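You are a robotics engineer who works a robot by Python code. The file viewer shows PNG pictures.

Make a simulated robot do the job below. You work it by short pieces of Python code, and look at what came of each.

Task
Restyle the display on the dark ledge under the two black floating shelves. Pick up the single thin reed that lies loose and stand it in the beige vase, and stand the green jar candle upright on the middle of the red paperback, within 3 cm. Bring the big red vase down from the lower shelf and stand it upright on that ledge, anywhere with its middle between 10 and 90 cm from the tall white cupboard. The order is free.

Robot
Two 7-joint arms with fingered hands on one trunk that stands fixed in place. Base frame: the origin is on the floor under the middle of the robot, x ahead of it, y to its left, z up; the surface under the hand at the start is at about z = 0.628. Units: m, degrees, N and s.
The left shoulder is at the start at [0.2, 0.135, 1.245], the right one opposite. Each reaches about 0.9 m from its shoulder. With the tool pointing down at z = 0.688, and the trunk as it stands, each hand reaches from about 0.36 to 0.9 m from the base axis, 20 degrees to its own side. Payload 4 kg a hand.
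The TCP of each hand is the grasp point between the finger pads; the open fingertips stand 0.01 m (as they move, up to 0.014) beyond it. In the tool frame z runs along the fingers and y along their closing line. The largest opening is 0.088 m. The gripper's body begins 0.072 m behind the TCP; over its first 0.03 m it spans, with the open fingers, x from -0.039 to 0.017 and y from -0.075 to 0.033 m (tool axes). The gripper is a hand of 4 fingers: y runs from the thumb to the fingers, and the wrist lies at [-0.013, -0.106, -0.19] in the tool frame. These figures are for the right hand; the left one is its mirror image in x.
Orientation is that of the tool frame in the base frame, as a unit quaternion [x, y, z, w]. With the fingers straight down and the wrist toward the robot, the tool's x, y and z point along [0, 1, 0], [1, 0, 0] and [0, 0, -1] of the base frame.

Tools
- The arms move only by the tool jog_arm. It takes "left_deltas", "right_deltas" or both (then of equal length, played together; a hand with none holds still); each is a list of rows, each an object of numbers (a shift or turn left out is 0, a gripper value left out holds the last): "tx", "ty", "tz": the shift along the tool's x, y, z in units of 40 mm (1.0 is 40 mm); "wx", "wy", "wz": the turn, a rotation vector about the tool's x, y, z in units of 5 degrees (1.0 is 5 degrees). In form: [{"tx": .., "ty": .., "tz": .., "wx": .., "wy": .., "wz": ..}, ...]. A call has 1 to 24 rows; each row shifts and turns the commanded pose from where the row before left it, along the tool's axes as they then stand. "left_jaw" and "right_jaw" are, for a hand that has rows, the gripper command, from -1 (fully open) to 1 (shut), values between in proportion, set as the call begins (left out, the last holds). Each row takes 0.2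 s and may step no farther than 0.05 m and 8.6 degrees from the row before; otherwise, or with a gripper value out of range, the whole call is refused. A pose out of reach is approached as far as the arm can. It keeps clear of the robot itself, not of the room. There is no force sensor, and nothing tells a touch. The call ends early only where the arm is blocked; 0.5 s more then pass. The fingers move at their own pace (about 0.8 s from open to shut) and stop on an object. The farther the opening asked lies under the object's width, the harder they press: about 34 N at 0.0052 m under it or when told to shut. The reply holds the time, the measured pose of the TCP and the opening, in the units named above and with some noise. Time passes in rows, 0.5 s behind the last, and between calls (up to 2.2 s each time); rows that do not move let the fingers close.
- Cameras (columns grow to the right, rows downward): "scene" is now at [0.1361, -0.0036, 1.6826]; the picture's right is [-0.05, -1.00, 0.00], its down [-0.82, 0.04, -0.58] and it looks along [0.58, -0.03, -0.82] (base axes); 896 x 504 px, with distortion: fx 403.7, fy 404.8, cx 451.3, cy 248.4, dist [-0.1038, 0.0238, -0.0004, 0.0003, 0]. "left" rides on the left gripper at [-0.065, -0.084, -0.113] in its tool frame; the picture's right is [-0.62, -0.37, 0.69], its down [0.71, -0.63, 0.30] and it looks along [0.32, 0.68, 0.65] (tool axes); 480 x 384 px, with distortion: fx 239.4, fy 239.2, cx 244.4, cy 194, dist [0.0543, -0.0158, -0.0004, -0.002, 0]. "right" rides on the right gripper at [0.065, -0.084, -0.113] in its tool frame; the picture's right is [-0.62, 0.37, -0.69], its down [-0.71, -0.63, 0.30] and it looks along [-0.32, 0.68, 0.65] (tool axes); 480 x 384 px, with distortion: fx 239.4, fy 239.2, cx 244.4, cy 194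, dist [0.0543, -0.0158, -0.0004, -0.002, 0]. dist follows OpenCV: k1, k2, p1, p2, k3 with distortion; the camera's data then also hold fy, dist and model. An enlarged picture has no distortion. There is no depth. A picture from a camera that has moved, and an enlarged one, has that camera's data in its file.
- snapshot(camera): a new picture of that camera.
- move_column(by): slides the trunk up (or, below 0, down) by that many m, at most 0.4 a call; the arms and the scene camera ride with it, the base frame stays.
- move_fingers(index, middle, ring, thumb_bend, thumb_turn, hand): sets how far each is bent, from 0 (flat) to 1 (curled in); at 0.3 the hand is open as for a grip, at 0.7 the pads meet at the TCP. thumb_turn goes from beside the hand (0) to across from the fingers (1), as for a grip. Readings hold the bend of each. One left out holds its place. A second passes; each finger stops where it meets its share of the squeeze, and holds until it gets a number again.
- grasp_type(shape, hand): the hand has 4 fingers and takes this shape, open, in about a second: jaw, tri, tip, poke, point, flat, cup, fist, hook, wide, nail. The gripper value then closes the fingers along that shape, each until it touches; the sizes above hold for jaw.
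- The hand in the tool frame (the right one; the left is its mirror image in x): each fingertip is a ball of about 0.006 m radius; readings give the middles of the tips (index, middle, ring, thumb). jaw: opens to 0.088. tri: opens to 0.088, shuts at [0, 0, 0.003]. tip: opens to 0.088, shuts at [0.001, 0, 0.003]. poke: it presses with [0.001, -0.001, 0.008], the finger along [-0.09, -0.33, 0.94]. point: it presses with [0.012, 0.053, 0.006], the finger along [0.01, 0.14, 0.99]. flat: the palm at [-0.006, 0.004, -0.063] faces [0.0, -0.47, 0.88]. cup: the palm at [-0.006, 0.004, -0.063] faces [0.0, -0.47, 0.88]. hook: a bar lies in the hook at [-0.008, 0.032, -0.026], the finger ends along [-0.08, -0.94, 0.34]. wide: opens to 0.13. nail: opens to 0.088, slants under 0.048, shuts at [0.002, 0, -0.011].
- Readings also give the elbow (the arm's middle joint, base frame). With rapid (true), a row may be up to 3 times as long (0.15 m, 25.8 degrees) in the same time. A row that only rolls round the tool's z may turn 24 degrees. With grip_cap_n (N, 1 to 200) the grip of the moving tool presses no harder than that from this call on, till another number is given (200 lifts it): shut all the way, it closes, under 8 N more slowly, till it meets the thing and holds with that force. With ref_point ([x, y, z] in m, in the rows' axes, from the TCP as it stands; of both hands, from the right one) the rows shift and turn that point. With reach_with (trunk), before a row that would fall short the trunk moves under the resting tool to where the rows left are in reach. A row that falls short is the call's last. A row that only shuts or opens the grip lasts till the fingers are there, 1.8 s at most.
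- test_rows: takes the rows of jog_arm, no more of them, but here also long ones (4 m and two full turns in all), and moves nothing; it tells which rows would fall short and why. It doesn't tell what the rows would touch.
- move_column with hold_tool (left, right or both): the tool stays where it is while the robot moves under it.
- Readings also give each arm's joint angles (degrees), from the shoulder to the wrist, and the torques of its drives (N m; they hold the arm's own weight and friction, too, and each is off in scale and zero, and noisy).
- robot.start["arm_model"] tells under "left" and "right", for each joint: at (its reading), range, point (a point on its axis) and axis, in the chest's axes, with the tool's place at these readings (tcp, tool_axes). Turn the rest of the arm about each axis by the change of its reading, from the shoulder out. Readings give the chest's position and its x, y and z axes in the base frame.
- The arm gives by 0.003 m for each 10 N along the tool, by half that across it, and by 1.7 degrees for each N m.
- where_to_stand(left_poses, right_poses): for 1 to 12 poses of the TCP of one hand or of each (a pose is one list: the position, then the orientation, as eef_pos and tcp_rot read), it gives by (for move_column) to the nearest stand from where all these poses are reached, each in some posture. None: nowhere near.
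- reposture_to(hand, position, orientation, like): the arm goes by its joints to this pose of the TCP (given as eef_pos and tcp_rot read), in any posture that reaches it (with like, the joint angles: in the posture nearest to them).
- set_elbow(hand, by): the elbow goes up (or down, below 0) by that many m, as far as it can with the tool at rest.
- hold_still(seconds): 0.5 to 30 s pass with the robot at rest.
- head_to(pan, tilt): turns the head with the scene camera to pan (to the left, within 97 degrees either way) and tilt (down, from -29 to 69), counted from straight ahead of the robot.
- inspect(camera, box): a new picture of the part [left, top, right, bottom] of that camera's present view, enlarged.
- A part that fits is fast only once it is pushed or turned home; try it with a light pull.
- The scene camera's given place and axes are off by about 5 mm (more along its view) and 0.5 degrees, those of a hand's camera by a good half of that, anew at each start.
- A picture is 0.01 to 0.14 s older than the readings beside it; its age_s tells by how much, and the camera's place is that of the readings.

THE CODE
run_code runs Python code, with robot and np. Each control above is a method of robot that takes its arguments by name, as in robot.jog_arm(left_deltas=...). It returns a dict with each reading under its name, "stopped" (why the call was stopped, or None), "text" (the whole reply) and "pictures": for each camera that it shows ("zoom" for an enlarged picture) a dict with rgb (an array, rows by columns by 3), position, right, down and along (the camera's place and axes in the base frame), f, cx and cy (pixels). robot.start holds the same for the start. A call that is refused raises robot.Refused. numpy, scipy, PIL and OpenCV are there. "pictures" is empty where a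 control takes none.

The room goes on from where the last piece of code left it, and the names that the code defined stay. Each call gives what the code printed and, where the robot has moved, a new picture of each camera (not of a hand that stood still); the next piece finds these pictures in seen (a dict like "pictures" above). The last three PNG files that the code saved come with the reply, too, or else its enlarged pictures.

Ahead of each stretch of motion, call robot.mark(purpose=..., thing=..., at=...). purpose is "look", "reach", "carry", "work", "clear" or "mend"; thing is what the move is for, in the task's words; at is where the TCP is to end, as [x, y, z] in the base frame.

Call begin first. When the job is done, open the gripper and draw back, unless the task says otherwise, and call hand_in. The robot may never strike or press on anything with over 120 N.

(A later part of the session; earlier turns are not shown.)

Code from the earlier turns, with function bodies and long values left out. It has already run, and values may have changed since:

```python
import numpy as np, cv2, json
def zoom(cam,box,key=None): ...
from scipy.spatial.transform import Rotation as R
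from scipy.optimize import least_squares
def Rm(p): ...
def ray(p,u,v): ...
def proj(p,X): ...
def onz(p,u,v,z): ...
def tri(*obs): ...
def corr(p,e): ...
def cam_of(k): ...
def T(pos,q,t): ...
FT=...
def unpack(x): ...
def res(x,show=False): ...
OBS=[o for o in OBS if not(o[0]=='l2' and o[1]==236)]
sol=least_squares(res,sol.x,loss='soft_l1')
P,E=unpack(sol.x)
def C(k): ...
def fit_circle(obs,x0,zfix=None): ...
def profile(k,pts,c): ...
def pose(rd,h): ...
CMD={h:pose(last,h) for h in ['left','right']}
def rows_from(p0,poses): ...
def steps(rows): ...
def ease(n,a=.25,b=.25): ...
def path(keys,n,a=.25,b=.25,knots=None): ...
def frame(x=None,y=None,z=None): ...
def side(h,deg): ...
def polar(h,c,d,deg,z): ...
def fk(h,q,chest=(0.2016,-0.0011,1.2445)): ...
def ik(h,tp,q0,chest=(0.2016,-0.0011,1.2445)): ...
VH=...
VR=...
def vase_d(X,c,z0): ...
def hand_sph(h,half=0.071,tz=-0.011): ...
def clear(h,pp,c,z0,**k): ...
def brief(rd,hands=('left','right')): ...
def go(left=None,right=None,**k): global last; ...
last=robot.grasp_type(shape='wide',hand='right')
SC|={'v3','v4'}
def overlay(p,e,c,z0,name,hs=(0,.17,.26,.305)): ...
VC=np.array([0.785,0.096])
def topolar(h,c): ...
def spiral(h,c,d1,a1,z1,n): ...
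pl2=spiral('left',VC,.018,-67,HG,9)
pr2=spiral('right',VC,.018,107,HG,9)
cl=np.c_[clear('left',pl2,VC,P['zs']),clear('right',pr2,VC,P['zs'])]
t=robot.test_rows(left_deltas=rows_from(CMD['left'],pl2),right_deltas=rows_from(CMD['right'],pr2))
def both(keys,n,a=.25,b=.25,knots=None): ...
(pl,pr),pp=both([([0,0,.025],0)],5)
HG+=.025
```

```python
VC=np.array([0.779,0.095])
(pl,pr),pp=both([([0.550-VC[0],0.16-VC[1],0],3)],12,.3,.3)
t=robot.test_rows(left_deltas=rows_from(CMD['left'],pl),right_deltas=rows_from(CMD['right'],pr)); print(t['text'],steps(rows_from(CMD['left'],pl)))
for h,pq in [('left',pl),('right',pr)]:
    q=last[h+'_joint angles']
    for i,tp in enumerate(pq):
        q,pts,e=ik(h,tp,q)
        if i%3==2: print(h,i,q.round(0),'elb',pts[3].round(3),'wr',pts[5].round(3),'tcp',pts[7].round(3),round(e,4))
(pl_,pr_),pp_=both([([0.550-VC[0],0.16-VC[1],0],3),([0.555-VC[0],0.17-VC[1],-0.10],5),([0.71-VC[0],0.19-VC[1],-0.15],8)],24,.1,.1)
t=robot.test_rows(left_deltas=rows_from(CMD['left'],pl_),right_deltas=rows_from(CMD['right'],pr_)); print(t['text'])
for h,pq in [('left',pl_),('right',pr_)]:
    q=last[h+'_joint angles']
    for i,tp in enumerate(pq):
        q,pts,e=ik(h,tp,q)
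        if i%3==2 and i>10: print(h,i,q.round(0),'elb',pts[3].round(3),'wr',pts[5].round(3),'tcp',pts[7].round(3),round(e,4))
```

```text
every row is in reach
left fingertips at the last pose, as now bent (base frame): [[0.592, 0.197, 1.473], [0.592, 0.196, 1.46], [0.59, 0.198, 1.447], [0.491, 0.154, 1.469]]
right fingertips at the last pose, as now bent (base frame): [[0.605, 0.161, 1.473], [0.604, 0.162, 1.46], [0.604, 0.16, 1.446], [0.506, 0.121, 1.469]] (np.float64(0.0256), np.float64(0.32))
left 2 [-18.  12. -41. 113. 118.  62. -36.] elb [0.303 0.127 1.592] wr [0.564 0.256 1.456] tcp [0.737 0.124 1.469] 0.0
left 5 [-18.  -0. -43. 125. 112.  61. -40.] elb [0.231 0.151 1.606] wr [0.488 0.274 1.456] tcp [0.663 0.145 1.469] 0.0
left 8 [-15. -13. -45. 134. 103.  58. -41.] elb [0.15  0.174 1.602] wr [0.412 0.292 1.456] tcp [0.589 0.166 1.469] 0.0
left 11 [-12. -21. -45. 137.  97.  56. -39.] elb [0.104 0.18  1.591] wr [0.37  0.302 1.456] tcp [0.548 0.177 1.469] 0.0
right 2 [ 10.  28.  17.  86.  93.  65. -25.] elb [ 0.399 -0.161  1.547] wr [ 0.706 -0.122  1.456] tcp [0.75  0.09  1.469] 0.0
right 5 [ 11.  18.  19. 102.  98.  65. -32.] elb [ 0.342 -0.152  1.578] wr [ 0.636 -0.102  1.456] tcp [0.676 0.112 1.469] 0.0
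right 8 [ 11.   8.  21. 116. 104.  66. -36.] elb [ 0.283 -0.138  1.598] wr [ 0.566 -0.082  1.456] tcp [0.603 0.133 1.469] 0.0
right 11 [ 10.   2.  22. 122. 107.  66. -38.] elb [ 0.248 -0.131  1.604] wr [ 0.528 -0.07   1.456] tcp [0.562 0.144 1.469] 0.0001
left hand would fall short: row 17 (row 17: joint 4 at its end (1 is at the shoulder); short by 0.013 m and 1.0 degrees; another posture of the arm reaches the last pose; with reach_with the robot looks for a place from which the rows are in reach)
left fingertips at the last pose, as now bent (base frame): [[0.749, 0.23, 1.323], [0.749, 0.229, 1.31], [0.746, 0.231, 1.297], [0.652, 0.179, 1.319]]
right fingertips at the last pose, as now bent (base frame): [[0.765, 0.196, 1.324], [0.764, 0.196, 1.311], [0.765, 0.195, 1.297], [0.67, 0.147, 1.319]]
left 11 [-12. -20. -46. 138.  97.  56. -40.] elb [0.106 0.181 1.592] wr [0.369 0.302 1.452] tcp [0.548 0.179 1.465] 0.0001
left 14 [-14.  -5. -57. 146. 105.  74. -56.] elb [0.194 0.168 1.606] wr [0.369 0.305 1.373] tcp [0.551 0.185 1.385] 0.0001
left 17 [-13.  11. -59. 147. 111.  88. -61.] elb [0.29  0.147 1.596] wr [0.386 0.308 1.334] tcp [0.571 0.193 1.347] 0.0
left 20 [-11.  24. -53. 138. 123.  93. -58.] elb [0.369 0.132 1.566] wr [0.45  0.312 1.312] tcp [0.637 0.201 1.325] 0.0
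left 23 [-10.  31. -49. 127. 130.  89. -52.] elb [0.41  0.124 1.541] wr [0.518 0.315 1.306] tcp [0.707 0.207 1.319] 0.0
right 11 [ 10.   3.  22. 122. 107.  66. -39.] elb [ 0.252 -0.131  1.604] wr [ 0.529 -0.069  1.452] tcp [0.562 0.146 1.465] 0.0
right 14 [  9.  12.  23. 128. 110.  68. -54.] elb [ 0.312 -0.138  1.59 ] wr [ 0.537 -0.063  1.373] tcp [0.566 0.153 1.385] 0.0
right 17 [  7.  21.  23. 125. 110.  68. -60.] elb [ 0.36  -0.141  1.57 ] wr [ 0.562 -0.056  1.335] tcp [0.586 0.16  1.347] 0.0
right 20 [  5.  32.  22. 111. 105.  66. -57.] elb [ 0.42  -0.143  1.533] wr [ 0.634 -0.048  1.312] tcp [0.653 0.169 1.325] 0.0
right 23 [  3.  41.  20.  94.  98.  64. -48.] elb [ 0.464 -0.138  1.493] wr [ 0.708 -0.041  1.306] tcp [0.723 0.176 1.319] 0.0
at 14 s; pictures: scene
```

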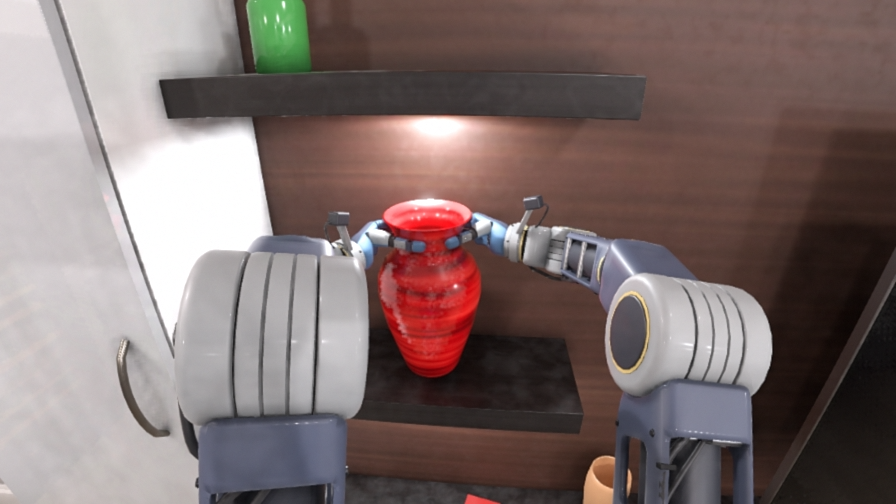

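```python
tgt=np.array([0.556,0.16])
(pl,pr),pp=both([([*(tgt-VC),0],3)],13,.35,.35)
robot.mark(purpose='carry',thing='big red vase',at=[0.72,0.175,0.902])
go(pl,pr); VC=tgt
for h in ['left','right']: print(last[h+'_fingertips'])
overlay(seen['scene'],E['scene'],VC,HG-0.274,'o1.png')
```

```text
t 16.5 stopped None chest [0.202, 0.0005, 1.2447]
left [0.5517 0.1803 1.4679] err mm [-2.3  2.8 -0.8] deg [-0.2  0.1 -0.2] open 0.0939 wide bend [0.3, 0.32, 0.34, 0.0, 0.97]
   q [-13.0, -20.7, -46.1, 136.9, 96.6, 56.0, -38.2] tau [-3.92, -0.21, 7.16, -5.06, 0.58, 1.74, -0.05] elb [0.1052, 0.1866, 1.591]
right [0.5671 0.138  1.4676] err mm [-1.  -6.4 -1.1] deg [-0.4 -0.1 -0.4] open 0.0838 wide bend [0.33, 0.33, 0.33, 0.28, 0.97]
   q [10.6, 2.0, 21.2, 122.0, 105.8, 66.6, -37.5] tau [-5.6, -7.45, 3.81, -5.82, 0.77, 1.75, 0.2] elb [0.2461, -0.1287, 1.6029]
[[-0.0037, 0.0491, 0.0021], [0.0099, 0.0478, 0.0034], [0.0236, 0.0457, 0.0003], [0.0006, -0.0613, -0.0041]]
[[0.0041, 0.0468, 0.0022], [-0.0096, 0.047, 0.0027], [-0.0232, 0.0475, 0.0011], [0.0003, -0.0596, -0.0037]]
at 17 s; pictures: scene, right, left, o1.png
```

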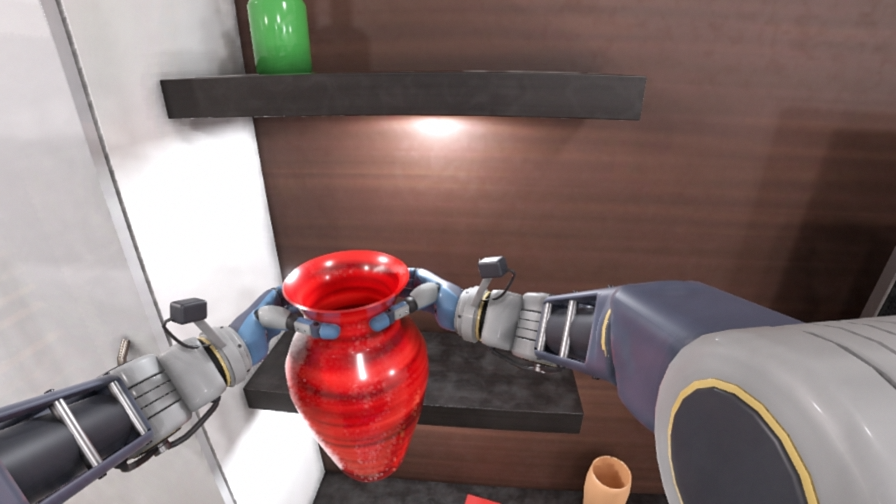

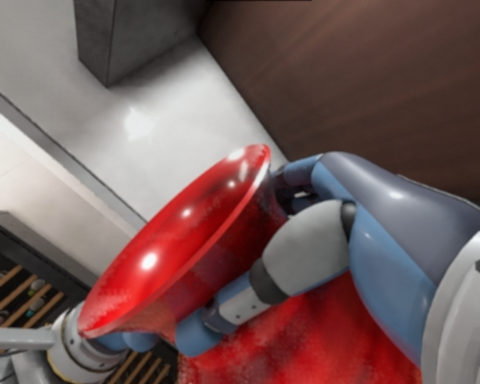

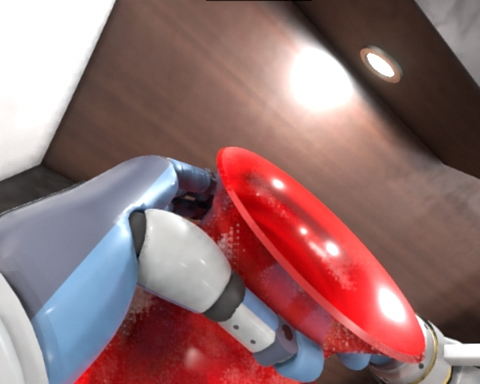

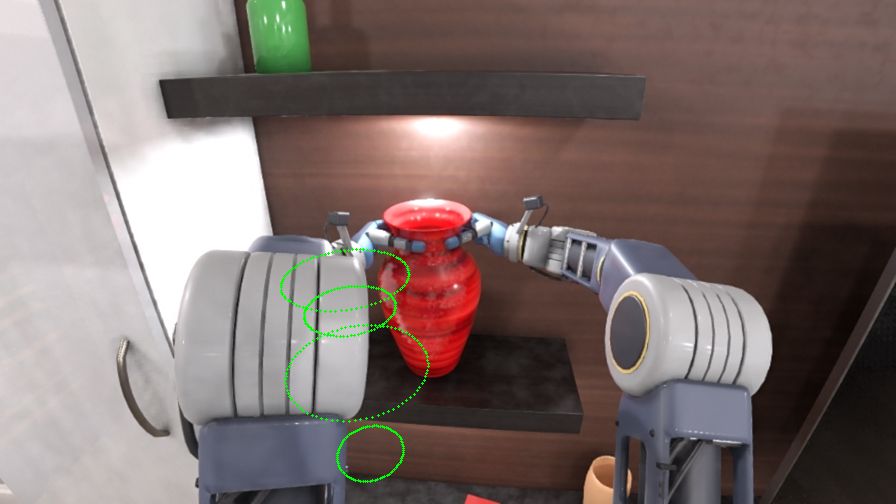

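```python
z0=last['chest position'][2]
last=robot.move_column(by=-0.4); dz=last['chest position'][2]-z0; print(dz)
for h in CMD: CMD[h]=(CMD[h][0]+[0,0,dz],CMD[h][1])
HG+=dz
brief(last)
last=robot.head_to(pan=0,tilt=44); brief(last)
```

```text
-0.39739999999999986
t 21.9 stopped None chest [0.202, -0.0004, 0.8473]
left [0.5505 0.1803 1.0691] err mm [-3.5  2.8 -2.2] deg [-0.  -0.1 -0.1] open 0.0935 wide bend [0.3, 0.32, 0.34, 0.0, 0.97]
   q [-14.0, -20.8, -47.1, 137.2, 97.0, 55.9, -39.3] tau [-3.87, -0.39, 7.32, -5.22, 0.8, 1.55, -0.02] elb [0.1045, 0.1886, 1.1924]
right [0.5666 0.1391 1.0676] err mm [-1.5 -5.3 -3.7] deg [-0.4 -0.1 -0.4] open 0.0836 wide bend [0.33, 0.33, 0.33, 0.28, 0.97]
   q [11.2, 2.2, 21.8, 122.2, 105.9, 66.6, -38.1] tau [-5.77, -7.79, 4.0, -6.05, 0.52, 1.86, 0.25] elb [0.2519, -0.1301, 1.2074]
t 23.1 stopped None chest [0.202, -0.0004, 0.8472]
left [0.5504 0.18   1.0686] err mm [-3.6  2.5 -2.7] deg [ 0.  -0.1  0. ] open 0.0935 wide bend [0.3, 0.32, 0.34, 0.0, 0.97]
   q [-14.0, -20.8, -47.1, 137.4, 97.1, 55.8, -39.4] tau [-4.21, -0.47, 7.75, -4.98, 0.76, 1.7, -0.05] elb [0.1045, 0.1886, 1.1924]
right [0.5666 0.1389 1.0674] err mm [-1.5 -5.5 -3.9] deg [-0.5 -0.1 -0.5] open 0.0836 wide bend [0.34, 0.33, 0.33, 0.28, 0.97]
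   q [11.2, 2.2, 21.8, 122.2, 105.9, 66.6, -38.1] tau [-5.96, -7.72, 4.02, -5.78, 0.55, 1.88, 0.22] elb [0.2519, -0.1301, 1.2074]
at 23 s; pictures: scene, right, left
```

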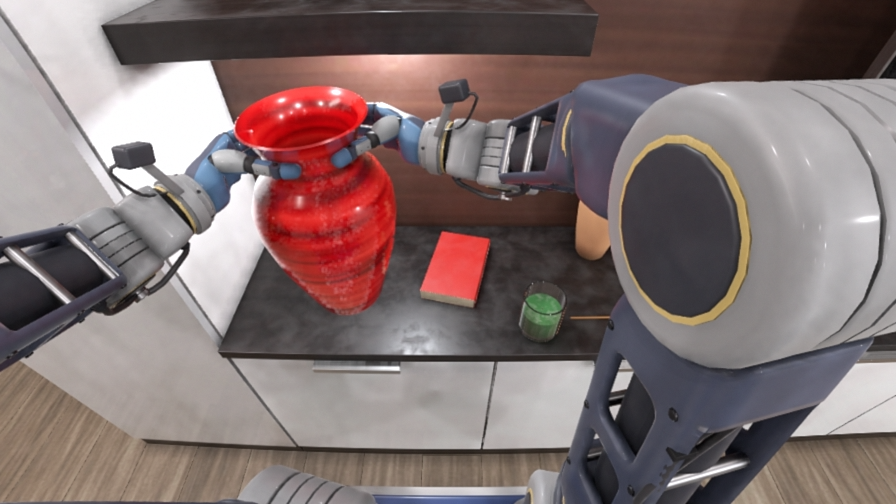

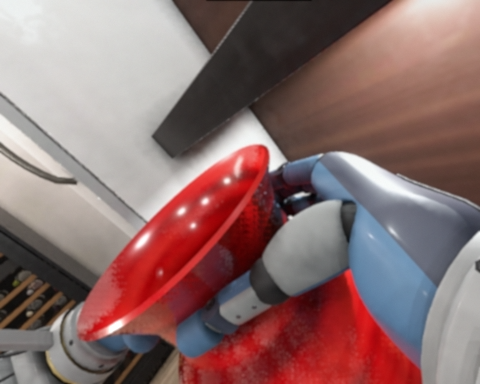

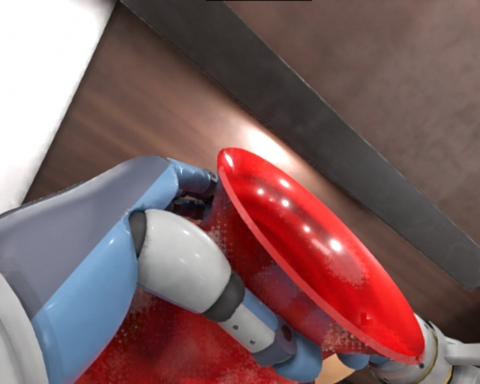

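```python
for h in CMD: CMD[h]=(CMD[h][0]+[0,0,-0.4-dz],CMD[h][1])
HG+=-0.4-dz
SC|={'m1','m2','m3'}
zoom('scene',[400,220,620,360],'m1'); zoom('scene',[190,75,460,375],'m2'); zoom('scene',[80,0,620,110],'m3')
```

```text
at 23 s; pictures: 050_zoom.png, 051_zoom.png, 052_zoom.png
```

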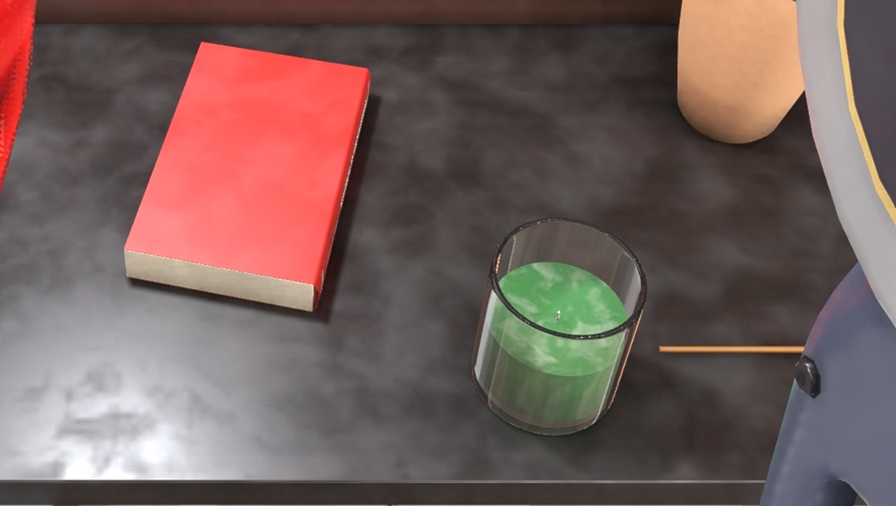

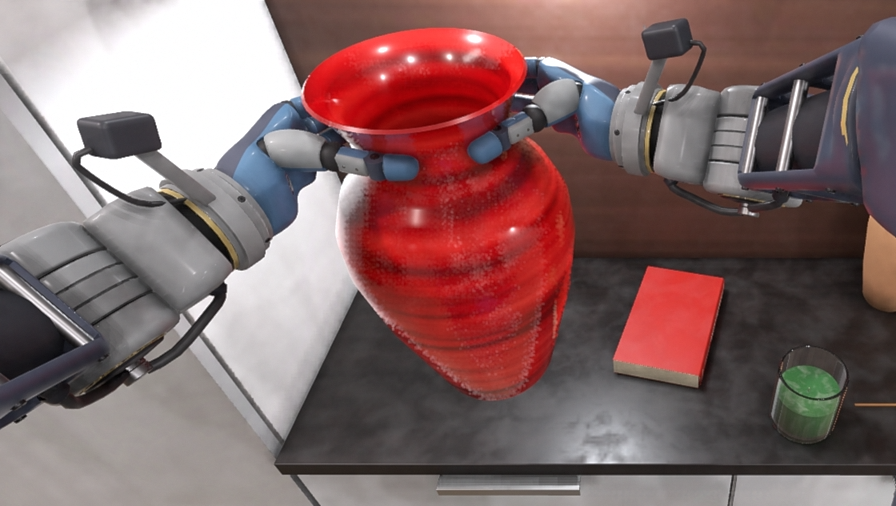

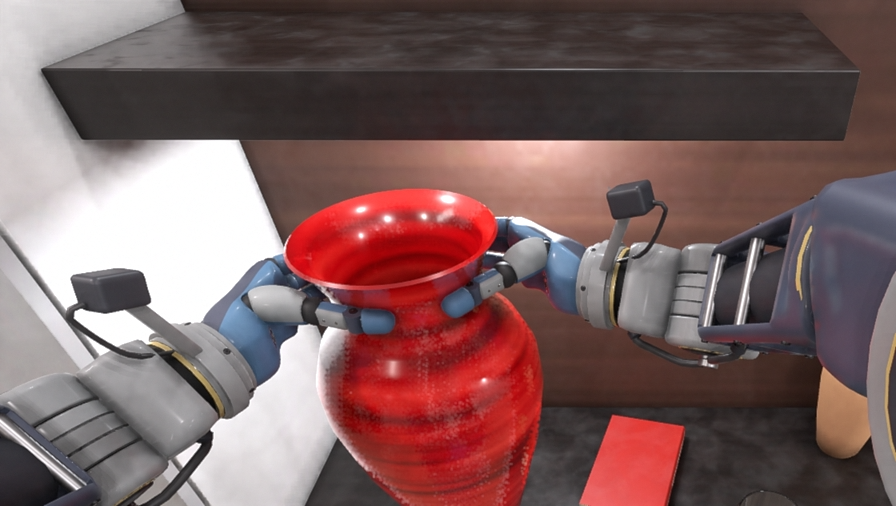

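```python
OBS+=[('m1',202,42,lambda P:[P['b1x'],P['b1y'],P['zk']]),('m1',370,68,lambda P:[P['b2x'],P['b2y'],P['zk']]),
('m1',124,248,lambda P:[P['b3x'],P['b3y'],P['zk']]),('m1',316,284,lambda P:[P['b4x'],P['b4y'],P['zk']]),
('m1',127,277,lambda P:[P['b3x'],P['b3y'],P['zl']]),('m1',314,311,lambda P:[P['b4x'],P['b4y'],P['zl']]),
('m1',659,349,lambda P:[P['r1x'],P['r1y'],P['zl']+.002]),('m1',558,319,lambda P:[P['wx'],P['wy'],P['wz']]),
('m2',275,463,lambda P:[P['xf'],P['yc'],P['zl']]),
('m3',42,69,lambda P:[P['xs'],P['yc'],P['zs']]),('m3',859,71,lambda P:[P['xs'],P['ys'],P['zs']]),('m3',844,140,lambda P:[P['xs'],P['ys'],P['zb']]),('m3',83,139,lambda P:[P['xs'],P['yc'],P['zb']]),
('m3',186,12,lambda P:[P['xw'],P['yc'],P['zs']]),('m3',802,12,lambda P:[P['xw'],P['ys'],P['zs']])]
FT+=[('v4',68,431,T([0.7158,0.2183,1.4453],[0.282,0.648,-0.281,0.649],[0.0003,-0.0705,-0.0129])),('v4',622,368,T([0.7804,0.0437,1.4422],[0.508,0.493,0.508,-0.491],[0.0001,-0.0713,-0.0132]))]
sol=least_squares(res,sol.x,loss='soft_l1'); P,E=unpack(sol.x); res(sol.x,True)
sd=np.sqrt(np.diag(np.linalg.inv(sol.jac.T@sol.jac)))
print({k:(round(float(v),4),round(float(s_),4)) for (k,v),s_ in zip(P.items(),sd)})
for c_ in E: print(c_,np.degrees(E[c_][:3]),E[c_][3:])
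# pose of held vase from silhouette
def fit_vase(k,rim,sil,x0):
    p=C(k)
    def f(x):
        base=x[:3]; Q=R.from_rotvec([x[3],x[4],0]); o=[]
        for u,v in rim:
            o_,d=ray(p,u,v); o2=Q.inv().apply(o_-base); d2=Q.inv().apply(d); X=o2+d2*(.3045-o2[2])/d2[2]; o.append(np.hypot(X[0],X[1])-.0743)
        for u,v in sil:
            o_,d=ray(p,u,v); o2=Q.inv().apply(o_-base); d2=Q.inv().apply(d)
            h_=np.linspace(0,.24,121); X=o2+np.outer((h_-o2[2])/d2[2],d2); o.append(np.min(np.hypot(X[:,0],X[:,1])-np.interp(h_,VH,VR))*abs(d2[2]))
        return np.array(o)*1000
    s=least_squares(f,x0,x_scale=[1,1,1,4,4]); return s.x[:3],np.degrees(s.x[3:]),s.fun.round(1)
print(fit_vase('m2',[(302,94),(527,66),(432,28),(390,135),(340,50),(490,35),(480,117),(330,124)],[(336,228),(345,265),(370,306),(420,357),(460,388),(497,401),(530,389),(551,360),(567,290),(575,240),(568,190),(550,160)],[.556,.16,.793,0,0]))
print('candle',fit_circle([('c',[(305,127),(230,195),(396,205),(320,277),(255,145),(365,145),(378,255),(255,252)]),('m1',[(556,217),(489,270),(648,290),(580,339),(515,229),(615,233),(632,322),(515,315)])],[.6,-.18,.04,.71]))
print('candle base',fit_circle([('m1',[(553,435),(515,427),(595,424),(485,404)])],[.6,-.18,.04],P['zl']))
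```

```text
ft rf [-10.9806  -0.9586]
ft rf [3.1857 4.8852]
ft v2 [ 5.7759 -3.6631]
ft v2 [-1.1303  0.9546]
ft v4 [ 3.0163 -1.5059]
ft v4 [-3.5976  3.7298]
{'zl': (0.6281, 0.0018), 'xw': (0.8995, 0.0023), 'xf': (0.5378, 0.0024), 'yc': (0.4484, 0.0015), 'xs': (0.6818, 0.0016), 'zs': (1.1701, 0.0012), 'zb': (1.1189, 0.0014), 'ys': (-0.1886, 0.0012), 'zk': (0.6543, 0.002), 'b1x': (0.8527, 0.0026), 'b1y': (0.0149, 0.0014), 'b2x': (0.8264, 0.0025), 'b2y': (-0.0966, 0.0014), 'b3x': (0.6725, 0.002), 'b3y': (0.0566, 0.0013), 'b4x': (0.6469, 0.002), 'b4y': (-0.0536, 0.0012), 'r1x': (0.6194, 0.002), 'r1y': (-0.2487, 0.0015), 'r2x': (0.6189, 0.0034), 'r2y': (-0.5603, 0.0038), 'vx': (0.809, 0.0053), 'vy': (-0.3342, 0.0027), 'vz': (0.8407, 0.0068), 'wx': (0.6019, 0.0026), 'wy': (-0.1798, 0.0015), 'wz': (0.6822, 0.0037)}
scene [-0.5593 -0.0042 -0.0439] [ 0.007   0.0058 -0.0024]
left [ 0.1089 -0.103  -0.1053] [-0.0007 -0.0009  0.0035]
right [ 0.1491 -0.1008 -0.0018] [-0.0019  0.0002 -0.0041]
(array([0.5577, 0.1579, 0.7939]), array([ 0.0021, -0.9448]), array([-1.4, -1.8,  0.9,  0.5,  1.5, -1.9,  1. , -1.8, -0.4, -0.2,  0.2, -0.6, -1.9,  1.3,  1.5,  0.7, -1.5, -0.2, -0.4, -0.4]))
candle (array([ 0.6019, -0.1799,  0.0401,  0.7186]), array([-0.2, -0.1, -0.3, -0.1, -0.4,  0.8,  0.4,  0.2, -0.2,  1. , -0.3, -0.3, -0.8,  0.7, -0.5,  0.2]))
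candle base (array([ 0.6053, -0.1805,  0.041 ]), array([-0.2,  0.3,  0.1, -0.1]))
at 23 s; pictures: none, as the robot has not moved
```

```python
tgt=np.array([0.712,0.188]); dxy=tgt-VC; DZ=-(HG-(1.444-(P['zs']-P['zl'])))-0.001; print(DZ)
(pl,pr),pp=both([([*(dxy*.55),DZ*.36],2.7),([*(dxy*.95),DZ*.76],4.7),([*dxy,DZ*.9],5),([*dxy,DZ],5)],20,.2,.3,knots=[0,.40,.74,.87,1])
t=robot.test_rows(left_deltas=rows_from(CMD['left'],pl),right_deltas=rows_from(CMD['right'],pr)); print(t['text'],steps(rows_from(CMD['left'],pl)))
print(np.array([p for p,_ in pp]).round(3).T)
ch=last['chest position']
for h,pq in [('left',pl),('right',pr)]:
    q=last[h+'_joint angles']
    for i,tp in enumerate(pq):
        q,pts,e=ik(h,tp,q,ch)
        if i%4==3: print(h,i,q.round(0),'elb',pts[3].round(3),'wr',pts[5].round(3),round(e,4))
if 'every row is in reach' in t['text']:
    robot.mark(purpose='carry',thing='big red vase',at=[float(x) for x in pr[-1][0].round(3)])
    go(pl,pr); VC=tgt; HG+=DZ
    zoom('scene',[230,130,470,330],'m4'); SC.add('m4')
```

```text
-0.1676260869693007
every row is in reach
left fingertips at the last pose, as now bent (base frame): [[0.75, 0.227, 0.907], [0.751, 0.225, 0.893], [0.747, 0.227, 0.88], [0.653, 0.176, 0.901]]
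right fingertips at the last pose, as now bent (base frame): [[0.764, 0.194, 0.906], [0.763, 0.194, 0.893], [0.765, 0.193, 0.878], [0.669, 0.144, 0.901]] (np.float64(0.0184), np.float64(0.42))
[[0.56  0.567 0.577 0.591 0.605 0.618 0.631 0.643 0.656 0.67  0.683 0.694 0.702 0.708 0.712 0.712 0.712 0.712 0.712 0.712]
 [0.161 0.162 0.164 0.166 0.169 0.171 0.173 0.176 0.178 0.18  0.183 0.185 0.186 0.187 0.188 0.188 0.188 0.188 0.188 0.188]
 [1.067 1.063 1.056 1.047 1.038 1.028 1.018 1.007 0.996 0.983 0.971 0.958 0.945 0.933 0.922 0.914 0.908 0.904 0.902 0.901]]
left 3 [-17. -10. -51. 136. 105.  62. -45.] elb [0.169 0.175 1.206] wr [0.408 0.305 1.035] 0.0
left 7 [-17.   7. -55. 133. 115.  75. -49.] elb [0.274 0.144 1.202] wr [0.456 0.308 0.995] 0.0
left 11 [-13.  23. -51. 128. 125.  84. -50.] elb [0.368 0.126 1.169] wr [0.504 0.313 0.945] 0.0
left 15 [-10.  32. -47. 127. 131.  89. -53.] elb [0.414 0.125 1.14 ] wr [0.52  0.313 0.901] 0.0
left 19 [ -9.  34. -46. 128. 132.  91. -54.] elb [0.425 0.126 1.132] wr [0.52  0.313 0.888] 0.0
right 3 [ 10.  11.  23. 116. 105.  65. -41.] elb [ 0.304 -0.138  1.195] wr [ 0.573 -0.064  1.035] 0.0
right 7 [  7.  23.  23. 108. 102.  64. -44.] elb [ 0.374 -0.144  1.166] wr [ 0.632 -0.055  0.995] 0.0
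right 11 [  5.  35.  21.  97.  99.  63. -46.] elb [ 0.437 -0.143  1.122] wr [ 0.688 -0.046  0.945] 0.0
right 15 [  4.  42.  21.  94.  98.  64. -49.] elb [ 0.469 -0.141  1.091] wr [ 0.71  -0.043  0.901] 0.0001
right 19 [  4.  44.  21.  94.  98.  64. -50.] elb [ 0.474 -0.141  1.085] wr [ 0.71  -0.043  0.888] 0.0
t 27.4 stopped None chest [0.2012, -0.0005, 0.8462]
left [0.7036 0.2084 0.9027] err mm [-4.9  3.1  1.7] deg [ 0.3 -0.  -0. ] open 0.0932 wide bend [0.3, 0.32, 0.34, 0.0, 0.97]
   q [-8.0, 32.6, -45.8, 128.2, 131.0, 90.6, -55.0] tau [-5.57, -12.43, 2.63, -3.95, -0.61, 1.4, -0.12] elb [0.4177, 0.1325, 1.1362]
right [0.725  0.1671 0.9011] err mm [-0.4 -6.4  0.1] deg [ 0.  -0.1 -0.3] open 0.0835 wide bend [0.34, 0.33, 0.32, 0.3, 0.97]
   q [4.6, 42.6, 20.5, 95.0, 98.2, 64.5, -50.5] tau [-8.57, -14.52, 6.04, -3.78, -0.01, 1.58, 0.22] elb [0.4689, -0.141, 1.0893]
at 27 s; pictures: scene, right, left, 055_zoom.png
```

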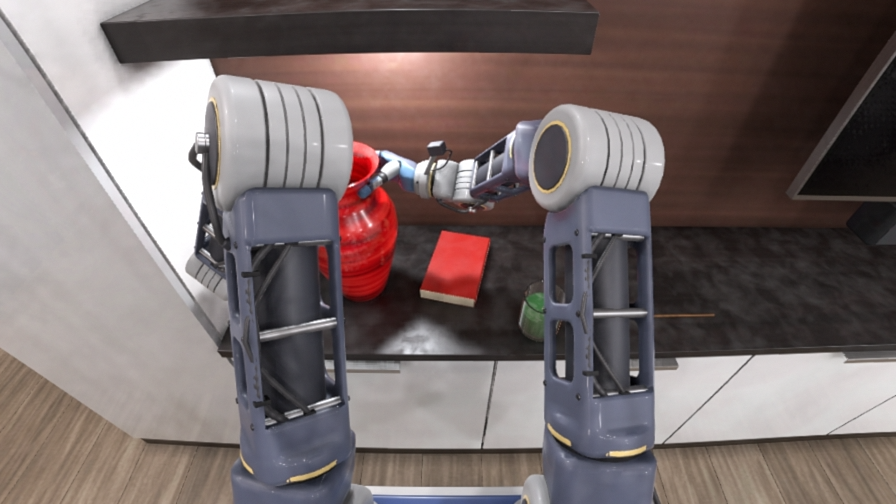

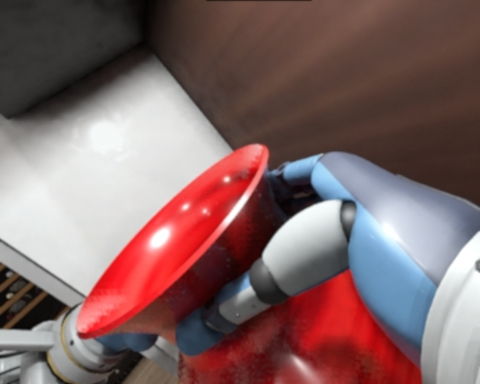

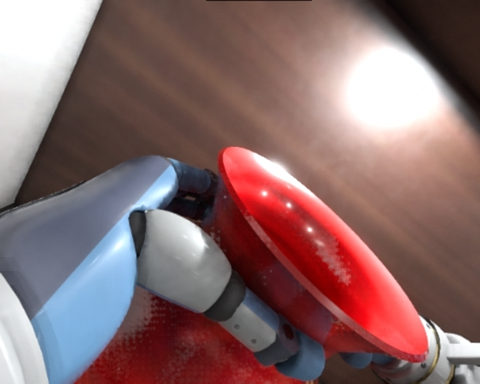

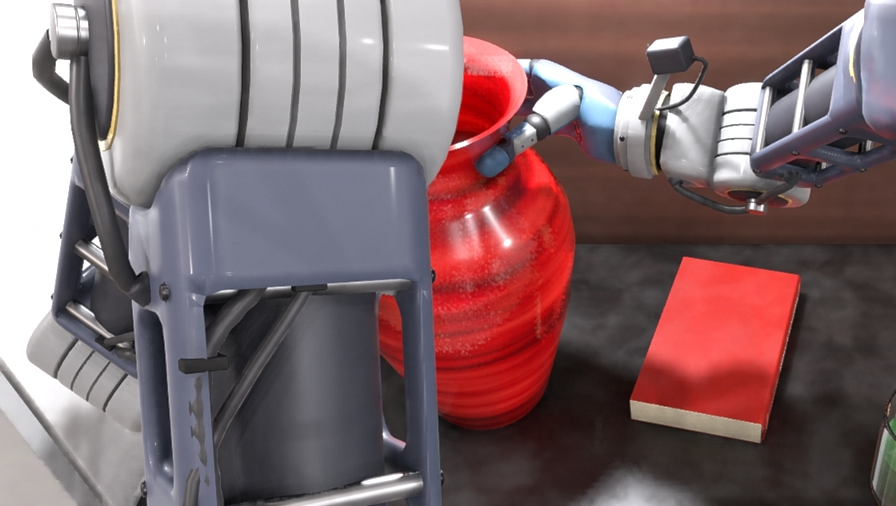

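```python
print('base',fit_circle([('m4',[(487,431),(460,427),(515,423),(535,405)])],[.71,.19,.05],P['zl']))
DOWN=frame(x=[0,1,0],z=[0,0,-1])
def down(yaw): return R.from_euler('z',yaw,degrees=True)*DOWN
CC=np.array([0.6025,-0.180]); BC=np.array([np.mean([P['b%dx'%i] for i in (1,2,3,4)]),np.mean([P['b%dy'%i] for i in (1,2,3,4)])]); print(BC)
def sim(h,keys,ch,q,n=10):
    for k0,k1 in zip(keys[:-1],keys[1:]):
        worst=[]
        for tp in path([k0,k1],n,0,0):
            q,pts,e=ik(h,tp,q,ch); worst.append(q.copy())
        w=np.array(worst); print(k1[0].round(3),q.round(0),'q4max',w[:,3].max().round(0),'q6',w[:,5].min().round(0),w[:,5].max().round(0),'elb',pts[3].round(2),'wr',pts[5].round(2),round(e,4))
    return q
BV=np.array([0.814,-0.336])
for yaw in (0,25):
  for cz in (0.846,):
    print('yaw',yaw,cz)
    keys=[CMD['right'],polar('right',VC,.11,100,HG+.01),(np.r_[CC,.80],down(yaw)),(np.r_[CC,.698],down(yaw)),(np.r_[BC,.76],down(yaw)),(np.r_[BC,.724],down(yaw)),(np.r_[BC,.80],down(yaw)),(np.array([.619,-.30,.70]),DOWN),(np.array([.619,-.30,.64]),DOWN),(np.array([.63,-.30,.80]),DOWN),(np.r_[BV,1.11],side('right',60)),(np.r_[BV,.90],side('right',60))]
    sim('right',keys,[.2012,-.0005,cz],last['right_joint angles'])
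```

```text
base (array([0.7035, 0.1834, 0.0443]), array([-0.1,  0. ,  0.1, -0. ]))
[ 0.7497 -0.0197]
yaw 0 0.846
[0.731 0.08  0.911] [ 13.  35.  19. 108. 108.  64. -58.] q4max 108.0 q6 64.0 64.0 elb [ 0.43 -0.18  1.12] wr [ 0.66 -0.13  0.9 ] 0.0
[ 0.602 -0.18   0.8  ] [ 12.   4.   1. 134.  51.   8. -60.] q4max 134.0 q6 8.0 8.0 elb [ 0.26 -0.15  1.2 ] wr [ 0.5  -0.19  0.99] 0.0001
[ 0.602 -0.18   0.698] [  -8.   21.  -21.  140.  141.   21. -148.] q4max 140.0 q6 21.0 21.0 elb [ 0.36 -0.13  1.17] wr [ 0.5  -0.19  0.89] 0.0
[ 0.75 -0.02  0.76] [ -20.   28.   -9.  107.  157.  -10. -145.] q4max 107.0 q6 -10.0 -10.0 elb [ 0.39 -0.07  1.15] wr [ 0.64 -0.03  0.95] 0.0
[ 0.75  -0.02   0.724] [ -23.   32.  -12.  108.  156.   -5. -142.] q4max 108.0 q6 -5.0 -5.0 elb [ 0.41 -0.06  1.13] wr [ 0.64 -0.03  0.91] 0.0
[ 0.75 -0.02  0.8 ] [ -16.   24.   -3.  104.  157.  -17. -146.] q4max 104.0 q6 -17.0 -17.0 elb [ 0.38 -0.09  1.16] wr [ 0.64 -0.03  0.99] 0.0
[ 0.619 -0.3    0.7  ] [  35.   25.    7.  129.  113.   16. -139.] q4max 129.0 q6 16.0 16.0 elb [ 0.35 -0.24  1.16] wr [ 0.51 -0.31  0.89] 0.0001
[ 0.619 -0.3    0.64 ] [  29.   34.   -0.  129.  132.   24. -159.] q4max 129.0 q6 24.0 24.0 elb [ 0.4  -0.25  1.12] wr [ 0.51 -0.31  0.83] 0.0
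[ 0.63 -0.3   0.8 ] [  84.   27.   68.  122.  141.  -15. -171.] q4max 122.0 q6 -15.0 -15.0 elb [ 0.25 -0.31  1.16] wr [ 0.52 -0.31  0.99] 0.0
[ 0.814 -0.336  1.11 ] [ 1296.  -390.  -180.   435.  -802. -1140.  -557.] q4max 435.0 q6 -1140.0 -1140.0 elb [ 0.37 -0.26  1.14] wr [ 0.63 -0.45  1.1 ] 0.0
[ 0.814 -0.336  0.9  ] [ 1300.  -403.  -175.   451.  -789. -1146.  -590.] q4max 451.0 q6 -1146.0 -1146.0 elb [ 0.41 -0.31  1.08] wr [ 0.63 -0.45  0.89] 0.0
yaw 25 0.846
[0.731 0.08  0.911] [ 13.  35.  19. 108. 108.  64. -58.] q4max 108.0 q6 64.0 64.0 elb [ 0.43 -0.18  1.12] wr [ 0.66 -0.13  0.9 ] 0.0
[ 0.602 -0.18   0.8  ] [ 17.   8.  -0. 130.  62.  28. -95.] q4max 130.0 q6 28.0 28.0 elb [ 0.28 -0.16  1.2 ] wr [ 0.51 -0.24  0.99] 0.0001
[ 0.602 -0.18   0.698] [  23.   22.    5.  135.  103.   23. -142.] q4max 135.0 q6 23.0 23.0 elb [ 0.36 -0.2   1.17] wr [ 0.51 -0.24  0.89] 0.0001
[ 0.75 -0.02  0.76] [  38.   49.   68.  105.  101.  -32. -136.] q4max 105.0 q6 -32.0 -32.0 elb [ 0.44 -0.28  1.07] wr [ 0.66 -0.08  0.95] 0.0
[ 0.75  -0.02   0.724] [  35.   51.   62.  106.   94.  -28. -129.] q4max 106.0 q6 -28.0 -28.0 elb [ 0.46 -0.28  1.06] wr [ 0.66 -0.08  0.91] 0.0
[ 0.75 -0.02  0.8 ] [  39.   46.   70.  102.  110.  -34. -144.] q4max 102.0 q6 -34.0 -34.0 elb [ 0.43 -0.28  1.09] wr [ 0.66 -0.08  0.99] 0.0
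[ 0.619 -0.3    0.7  ] [  78.   40.   60.  129.   66.  -15. -105.] q4max 129.0 q6 -15.0 -15.0 elb [ 0.28 -0.37  1.11] wr [ 0.51 -0.31  0.89] 0.0
[ 0.619 -0.3    0.64 ] [  78.   55.   61.  129.   52.  -27. -100.] q4max 129.0 q6 -27.0 -27.0 elb [ 0.3  -0.43  1.04] wr [ 0.51 -0.31  0.83] 0.0
[ 0.63 -0.3   0.8 ] [  84.   27.   68.  122.  142.  -15. -172.] q4max 122.0 q6 -15.0 -15.0 elb [ 0.25 -0.3   1.16] wr [ 0.52 -0.31  0.99] 0.0001
[ 0.814 -0.336  1.11 ] [-683.   88.  357.  670.  787. -290.  777.] q4max 670.0 q6 -290.0 -290.0 elb [ 0.49 -0.36  0.82] wr [ 0.63 -0.45  1.1 ] 0.0001
[ 0.814 -0.336  0.9  ] [-683.  116.  358.  654.  790. -294.  765.] q4max 654.0 q6 -294.0 -294.0 elb [ 0.44 -0.32  0.65] wr [ 0.63 -0.45  0.89] 0.0
at 27 s; pictures: none, as the robot has not moved
```

```python
for cz in (0.62,0.68,0.74):
  for yaw in (0,20):
    print('yaw',yaw,cz)
    dz=cz-.846
    q=last['right_joint angles']; ch0=[.2012,-.0005,.846]
    k1=(np.array([.62,-.10,.82-dz]),down(yaw))
    q=sim('right',[CMD['right'],polar('right',VC,.11,100,HG+.01),k1],ch0,q)
    keys=[(k1[0]+[0,0,dz],k1[1]),(np.r_[CC,.698],down(yaw)),(np.r_[BC,.76],down(yaw)),(np.r_[BC,.724],down(yaw)),(np.r_[BC,.80],down(yaw)),(np.array([.619,-.30,.70]),DOWN),(np.array([.619,-.30,.64]),DOWN),(np.array([.63,-.30,.80]),DOWN),(np.r_[BV,1.11],side('right',35)),(np.r_[BV,.90],side('right',35))]
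    sim('right',keys,[.2012,-.0005,cz],q)
```

```text
0.3    0.64 ] [ 62.   7.  35. 118.  29.  26. -51.] q4max 118.0 q6 26.0 26.0 elb [ 0.25 -0.19  0.97] wr [ 0.51 -0.31  0.83] 0.0001
[ 0.63 -0.3   0.8 ] [ 59.   2.  31.  93.  19.  53. -35.] q4max 93.0 q6 53.0 53.0 elb [ 0.24 -0.16  0.98] wr [ 0.52 -0.31  0.99] 0.0
[ 0.814 -0.336  1.11 ] [44. 25. 32. 43. 26. 31. 54.] q4max 43.0 q6 31.0 31.0 elb [ 0.34 -0.25  0.93] wr [ 0.6  -0.36  1.1 ] 0.0001
[ 0.814 -0.336  0.9  ] [ 81.  44.  87.  91.  29. -11.  17.] q4max 91.0 q6 -11.0 -11.0 elb [ 0.28 -0.38  0.88] wr [ 0.6  -0.36  0.89] 0.0
yaw 20 0.62
[0.731 0.08  0.911] [ 13.  35.  19. 108. 108.  64. -58.] q4max 108.0 q6 64.0 64.0 elb [ 0.43 -0.18  1.12] wr [ 0.66 -0.13  0.9 ] 0.0
[ 0.62  -0.1    1.046] [ 17.  -5.  13.  97.  18.  55. -29.] q4max 97.0 q6 55.0 55.0 elb [ 0.2  -0.13  1.21] wr [ 0.52 -0.15  1.24] 0.0001
[ 0.602 -0.18   0.698] [ 20.  -4.   3. 117.  34.  40. -58.] q4max 117.0 q6 40.0 40.0 elb [ 0.21 -0.14  0.98] wr [ 0.51 -0.23  0.89] 0.0
[ 0.75 -0.02  0.76] [ 7. 17. 20. 81. -0. 46. -9.] q4max 81.0 q6 46.0 46.0 elb [ 0.34 -0.14  0.95] wr [ 0.65 -0.07  0.95] 0.0
[ 0.75  -0.02   0.724] [ 7. 18. 20. 87. -0. 40. -9.] q4max 87.0 q6 40.0 40.0 elb [ 0.34 -0.14  0.95] wr [ 0.65 -0.07  0.91] 0.0
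[ 0.75 -0.02  0.8 ] [ 6. 18. 20. 74. -1. 53. -8.] q4max 74.0 q6 53.0 53.0 elb [ 0.34 -0.14  0.95] wr [ 0.65 -0.07  0.99] 0.0
[ 0.619 -0.3    0.7  ] [ 33.   2.   4. 111.  29.  38. -48.] q4max 111.0 q6 38.0 38.0 elb [ 0.24 -0.16  0.98] wr [ 0.51 -0.31  0.89] 0.0
[ 0.619 -0.3    0.64 ] [ 34.   6.   5. 118.  37.  28. -58.] q4max 118.0 q6 28.0 28.0 elb [ 0.26 -0.17  0.98] wr [ 0.51 -0.31  0.83] 0.0
[ 0.63 -0.3   0.8 ] [ 26.   2.  -2.  93.  21.  54. -36.] q4max 93.0 q6 54.0 54.0 elb [ 0.24 -0.16  0.98] wr [ 0.52 -0.31  0.99] 0.0
[ 0.814 -0.336  1.11 ] [ 13.  26. -34.  43.  75.  42.  38.] q4max 43.0 q6 42.0 42.0 elb [ 0.37 -0.2   0.93] wr [ 0.6  -0.36  1.1 ] 0.0001
[ 0.814 -0.336  0.9  ] [ 10.  18. -25.  92. 123.  38. -30.] q4max 92.0 q6 38.0 38.0 elb [ 0.34 -0.18  0.95] wr [ 0.6  -0.36  0.89] 0.0
yaw 0 0.68
[0.731 0.08  0.911] [ 13.  35.  19. 108. 108.  64. -58.] q4max 108.0 q6 64.0 64.0 elb [ 0.43 -0.18  1.12] wr [ 0.66 -0.13  0.9 ] 0.0
[ 0.62  -0.1    0.986] [ 51. -10.  47. 109.  13.  41.  -8.] q4max 109.0 q6 41.0 41.0 elb [ 0.19 -0.09  1.21] wr [ 0.51 -0.11  1.18] 0.0
[ 0.602 -0.18   0.698] [ 46.  -3.  34. 128.  26.  20. -33.] q4max 128.0 q6 20.0 20.0 elb [ 0.22 -0.13  1.04] wr [ 0.5  -0.19  0.89] 0.0
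[ 0.75 -0.02  0.76] [ 35.  32.  71.  91. -59.  52.  52.] q4max 91.0 q6 52.0 52.0 elb [ 0.38 -0.22  0.98] wr [ 0.64 -0.03  0.95] 0.0
[ 0.75  -0.02   0.724] [ 34.  33.  68.  96. -63.  48.  57.] q4max 96.0 q6 48.0 48.0 elb [ 0.39 -0.22  0.98] wr [ 0.64 -0.03  0.91] 0.0
[ 0.75 -0.02  0.8 ] [ 34.  31.  73.  85. -56.  58.  47.] q4max 85.0 q6 58.0 58.0 elb [ 0.38 -0.22  0.98] wr [ 0.64 -0.03  0.99] 0.0
[ 0.619 -0.3    0.7  ] [ 99.  33.  91. 118. -46.  31.  15.] q4max 118.0 q6 31.0 31.0 elb [ 0.21 -0.33  0.98] wr [ 0.51 -0.31  0.89] 0.0001
[ 0.619 -0.3    0.64 ] [ 91.  31.  78. 123. -52.  20.  20.] q4max 123.0 q6 20.0 20.0 elb [ 0.23 -0.33  0.98] wr [ 0.51 -0.31  0.83] 0.0
[ 0.63 -0.3   0.8 ] [101.  30.  99. 103. -32.  46.   4.] q4max 103.0 q6 46.0 46.0 elb [ 0.2  -0.31  1.  ] wr [ 0.52 -0.31  0.99] 0.0
[ 0.814 -0.336  1.11 ] [65. 26. 61. 63. 17. 16. 51.] q4max 63.0 q6 16.0 16.0 elb [ 0.3  -0.28  1.  ] wr [ 0.6  -0.36  1.1 ] 0.0
[ 0.814 -0.336  0.9  ] [ 81.  50.  86.  99.  11. -17.  30.] q4max 99.0 q6 -17.0 -17.0 elb [ 0.28 -0.4   0.91] wr [ 0.6  -0.36  0.89] 0.0
yaw 20 0.68
[0.731 0.08  0.911] [ 13.  35.  19. 108. 108.  64. -58.] q4max 108.0 q6 64.0 64.0 elb [ 0.43 -0.18  1.12] wr [ 0.66 -0.13  0.9 ] 0.0
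[ 0.62  -0.1    0.986] [ 17.  -5.  13. 108.  21.  45. -34.] q4max 108.0 q6 45.0 45.0 elb [ 0.21 -0.13  1.21] wr [ 0.52 -0.15  1.18] 0.0
[ 0.602 -0.18   0.698] [ 19.   0.   2. 125.  44.  31. -70.] q4max 125.0 q6 31.0 31.0 elb [ 0.24 -0.15  1.04] wr [ 0.51 -0.23  0.89] 0.0
[ 0.75 -0.02  0.76] [  2.  18.  13.  90.   4.  36. -13.] q4max 90.0 q6 36.0 36.0 elb [ 0.35 -0.13  1.01] wr [ 0.65 -0.07  0.95] 0.0
[ 0.75  -0.02   0.724] [  2.  19.  13.  95.   4.  30. -14.] q4max 95.0 q6 30.0 30.0 elb [ 0.35 -0.13  1.01] wr [ 0.65 -0.07  0.91] 0.0
[ 0.75 -0.02  0.8 ] [  1.  17.  13.  84.   4.  43. -12.] q4max 84.0 q6 43.0 43.0 elb [ 0.34 -0.13  1.01] wr [ 0.65 -0.07  0.99] 0.0
[ 0.619 -0.3    0.7  ] [ 17.   6. -14. 118.  41.  30. -61.] q4max 118.0 q6 30.0 30.0 elb [ 0.27 -0.16  1.04] wr [ 0.51 -0.31  0.89] 0.0
[ 0.619 -0.3    0.64 ] [ 21.  11. -10. 123.  59.  23. -81.] q4max 123.0 q6 23.0 23.0 elb [ 0.3  -0.18  1.03] wr [ 0.51 -0.31  0.83] 0.0
[ 0.63 -0.3   0.8 ] [ -1.   3. -31. 103.  27.  44. -44.] q4max 103.0 q6 44.0 44.0 elb [ 0.25 -0.15  1.04] wr [ 0.52 -0.31  0.99] 0.0
[ 0.814 -0.336  1.11 ] [-11.  31. -75.  63. 109.  52.  19.] q4max 63.0 q6 52.0 52.0 elb [ 0.4  -0.13  0.98] wr [ 0.6  -0.36  1.1 ] 0.0
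[ 0.814 -0.336  0.9  ] [-15.  33. -63.  99. 136.  57. -26.] q4max 99.0 q6 57.0 57.0 elb [ 0.41 -0.11  0.98] wr [ 0.6  -0.36  0.89] 0.0
yaw 0 0.74
[0.731 0.08  0.911] [ 13.  35.  19. 108. 108.  64. -58.] q4max 108.0 q6 64.0 64.0 elb [ 0.43 -0.18  1.12] wr [ 0.66 -0.13  0.9 ] 0.0
[ 0.62  -0.1    0.926] [ 44.  -7.  44. 118.   8.  30.  -4.] q4max 118.0 q6 30.0 30.0 elb [ 0.21 -0.11  1.21] wr [ 0.51 -0.11  1.12] 0.0
[ 0.602 -0.18   0.698] [ 44.   4.  35. 134.  32.   7. -41.] q4max 134.0 q6 7.0 7.0 elb [ 0.26 -0.16  1.1 ] wr [ 0.5  -0.19  0.89] 0.0
[ 0.75 -0.02  0.76] [-56.  31. -60.  98.  42.  32. -21.] q4max 98.0 q6 32.0 32.0 elb [0.34 0.01 1.04] wr [ 0.64 -0.03  0.95] 0.0
[ 0.75  -0.02   0.724] [-53.  32. -55. 102.  46.  27. -25.] q4max 102.0 q6 27.0 27.0 elb [0.35 0.01 1.04] wr [ 0.64 -0.03  0.91] 0.0
[ 0.75 -0.02  0.8 ] [-58.  30. -64.  94.  38.  38. -17.] q4max 94.0 q6 38.0 38.0 elb [0.33 0.01 1.05] wr [ 0.64 -0.03  0.99] 0.0
[ 0.619 -0.3    0.7  ] [-120.  -13. -146.  123.   37.   16.  -62.] q4max 123.0 q6 16.0 16.0 elb [ 0.27 -0.22  1.08] wr [ 0.51 -0.31  0.89] 0.0
[ 0.619 -0.3    0.64 ] [-115.  -23. -138.  127.   43.    3.  -73.] q4max 127.0 q6 3.0 3.0 elb [ 0.29 -0.28  1.06] wr [ 0.51 -0.31  0.83] 0.0
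[ 0.63 -0.3   0.8 ] [-135.   -5. -163.  111.   28.   34.  -47.] q4max 111.0 q6 34.0 34.0 elb [ 0.25 -0.17  1.1 ] wr [ 0.52 -0.31  0.99] 0.0
[ 0.814 -0.336  1.11 ] [-135.  -17. -159.   77.   91.   23.   -7.] q4max 77.0 q6 23.0 23.0 elb [ 0.31 -0.22  1.08] wr [ 0.6  -0.36  1.1 ] 0.0
[ 0.814 -0.336  0.9  ] [-114.  -33. -130.  104.  147.   32.  -87.] q4max 104.0 q6 32.0 32.0 elb [ 0.31 -0.32  1.03] wr [ 0.6  -0.36  0.89] 0.0001
yaw 20 0.74
[0.731 0.08  0.911] [ 13.  35.  19. 108. 108.  64. -58.] q4max 108.0 q6 64.0 64.0 elb [ 0.43 -0.18  1.12] wr [ 0.66 -0.13  0.9 ] 0.0
[ 0.62  -0.1    0.926] [ 14.  -3.  11. 116.  25.  34. -39.] q4max 116.0 q6 34.0 34.0 elb [ 0.22 -0.13  1.21] wr [ 0.52 -0.15  1.12] 0.0
[ 0.602 -0.18   0.698] [ 18.   6.   1. 131.  61.  24. -90.] q4max 131.0 q6 24.0 24.0 elb [ 0.27 -0.16  1.09] wr [ 0.51 -0.23  0.89] 0.0
[ 0.75 -0.02  0.76] [-11.  20.  -4.  97.  19.  27. -26.] q4max 97.0 q6 27.0 27.0 elb [ 0.36 -0.11  1.07] wr [ 0.65 -0.07  0.95] 0.0
[ 0.75  -0.02   0.724] [-10.  23.  -2. 101.  21.  21. -29.] q4max 101.0 q6 21.0 21.0 elb [ 0.37 -0.11  1.06] wr [ 0.65 -0.07  0.91] 0.0
[ 0.75 -0.02  0.8 ] [-14.  18.  -7.  93.  17.  33. -23.] q4max 93.0 q6 33.0 33.0 elb [ 0.35 -0.1   1.07] wr [ 0.65 -0.07  0.99] 0.0
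[ 0.619 -0.3    0.7  ] [-20.  19. -58. 123.  75.  35. -92.] q4max 123.0 q6 35.0 35.0 elb [ 0.34 -0.12  1.08] wr [ 0.51 -0.31  0.89] 0.0
[ 0.619 -0.3    0.64 ] [ -12.   26.  -50.  127.   93.   36. -110.] q4max 127.0 q6 36.0 36.0 elb [ 0.38 -0.13  1.05] wr [ 0.51 -0.31  0.83] 0.0
[ 0.63 -0.3   0.8 ] [-25.   8. -59. 111.  43.  39. -60.] q4max 111.0 q6 39.0 39.0 elb [ 0.28 -0.13  1.09] wr [ 0.52 -0.31  0.99] 0.0
[ 0.814 -0.336  1.11 ] [-14.  27. -68.  77. 114.  48.   2.] q4max 77.0 q6 48.0 48.0 elb [ 0.38 -0.12  1.05] wr [ 0.6  -0.36  1.1 ] 0.0
[ 0.814 -0.336  0.9  ] [-10.  34. -54. 104. 142.  60. -37.] q4max 104.0 q6 60.0 60.0 elb [ 0.42 -0.13  1.03] wr [ 0.6  -0.36  0.89] 0.0
at 27 s; pictures: none, as the robot has not moved
```

```python
robot.mark(purpose='clear',thing='big red vase',at=[0.60,-0.18,0.99])
go([CMD['left']],[CMD['right']],left_jaw=-1,right_jaw=-1)
zoom('scene',[230,130,470,330],'m4')
```

```text
t 29.0 stopped None chest [0.201, -0.0005, 0.8461]
left [0.706  0.203  0.9027] err mm [-2.5 -2.3  1.7] deg [ 0.3 -0.  -0.3] open 0.1299 wide bend [0.13, 0.16, 0.12, 0.0, 1.0]
   q [-8.5, 32.4, -45.5, 128.2, 131.3, 90.2, -55.1] tau [0.02, -12.46, -2.72, -3.18, 0.53, 0.52, -0.1] elb [0.4147, 0.1308, 1.1346]
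right [0.7204 0.1719 0.9032] err mm [-5.  -1.6  2.2] deg [ 0.2 -0.   0. ] open 0.13 wide bend [0.13, 0.15, 0.12, 0.0, 1.0]
   q [4.2, 42.4, 20.8, 95.2, 98.5, 64.3, -50.6] tau [-0.09, -13.05, 2.35, -4.07, 0.3, 0.42, 0.06] elb [0.4673, -0.144, 1.0893]
at 29 s; pictures: scene, right, left, 058_zoom.png
```

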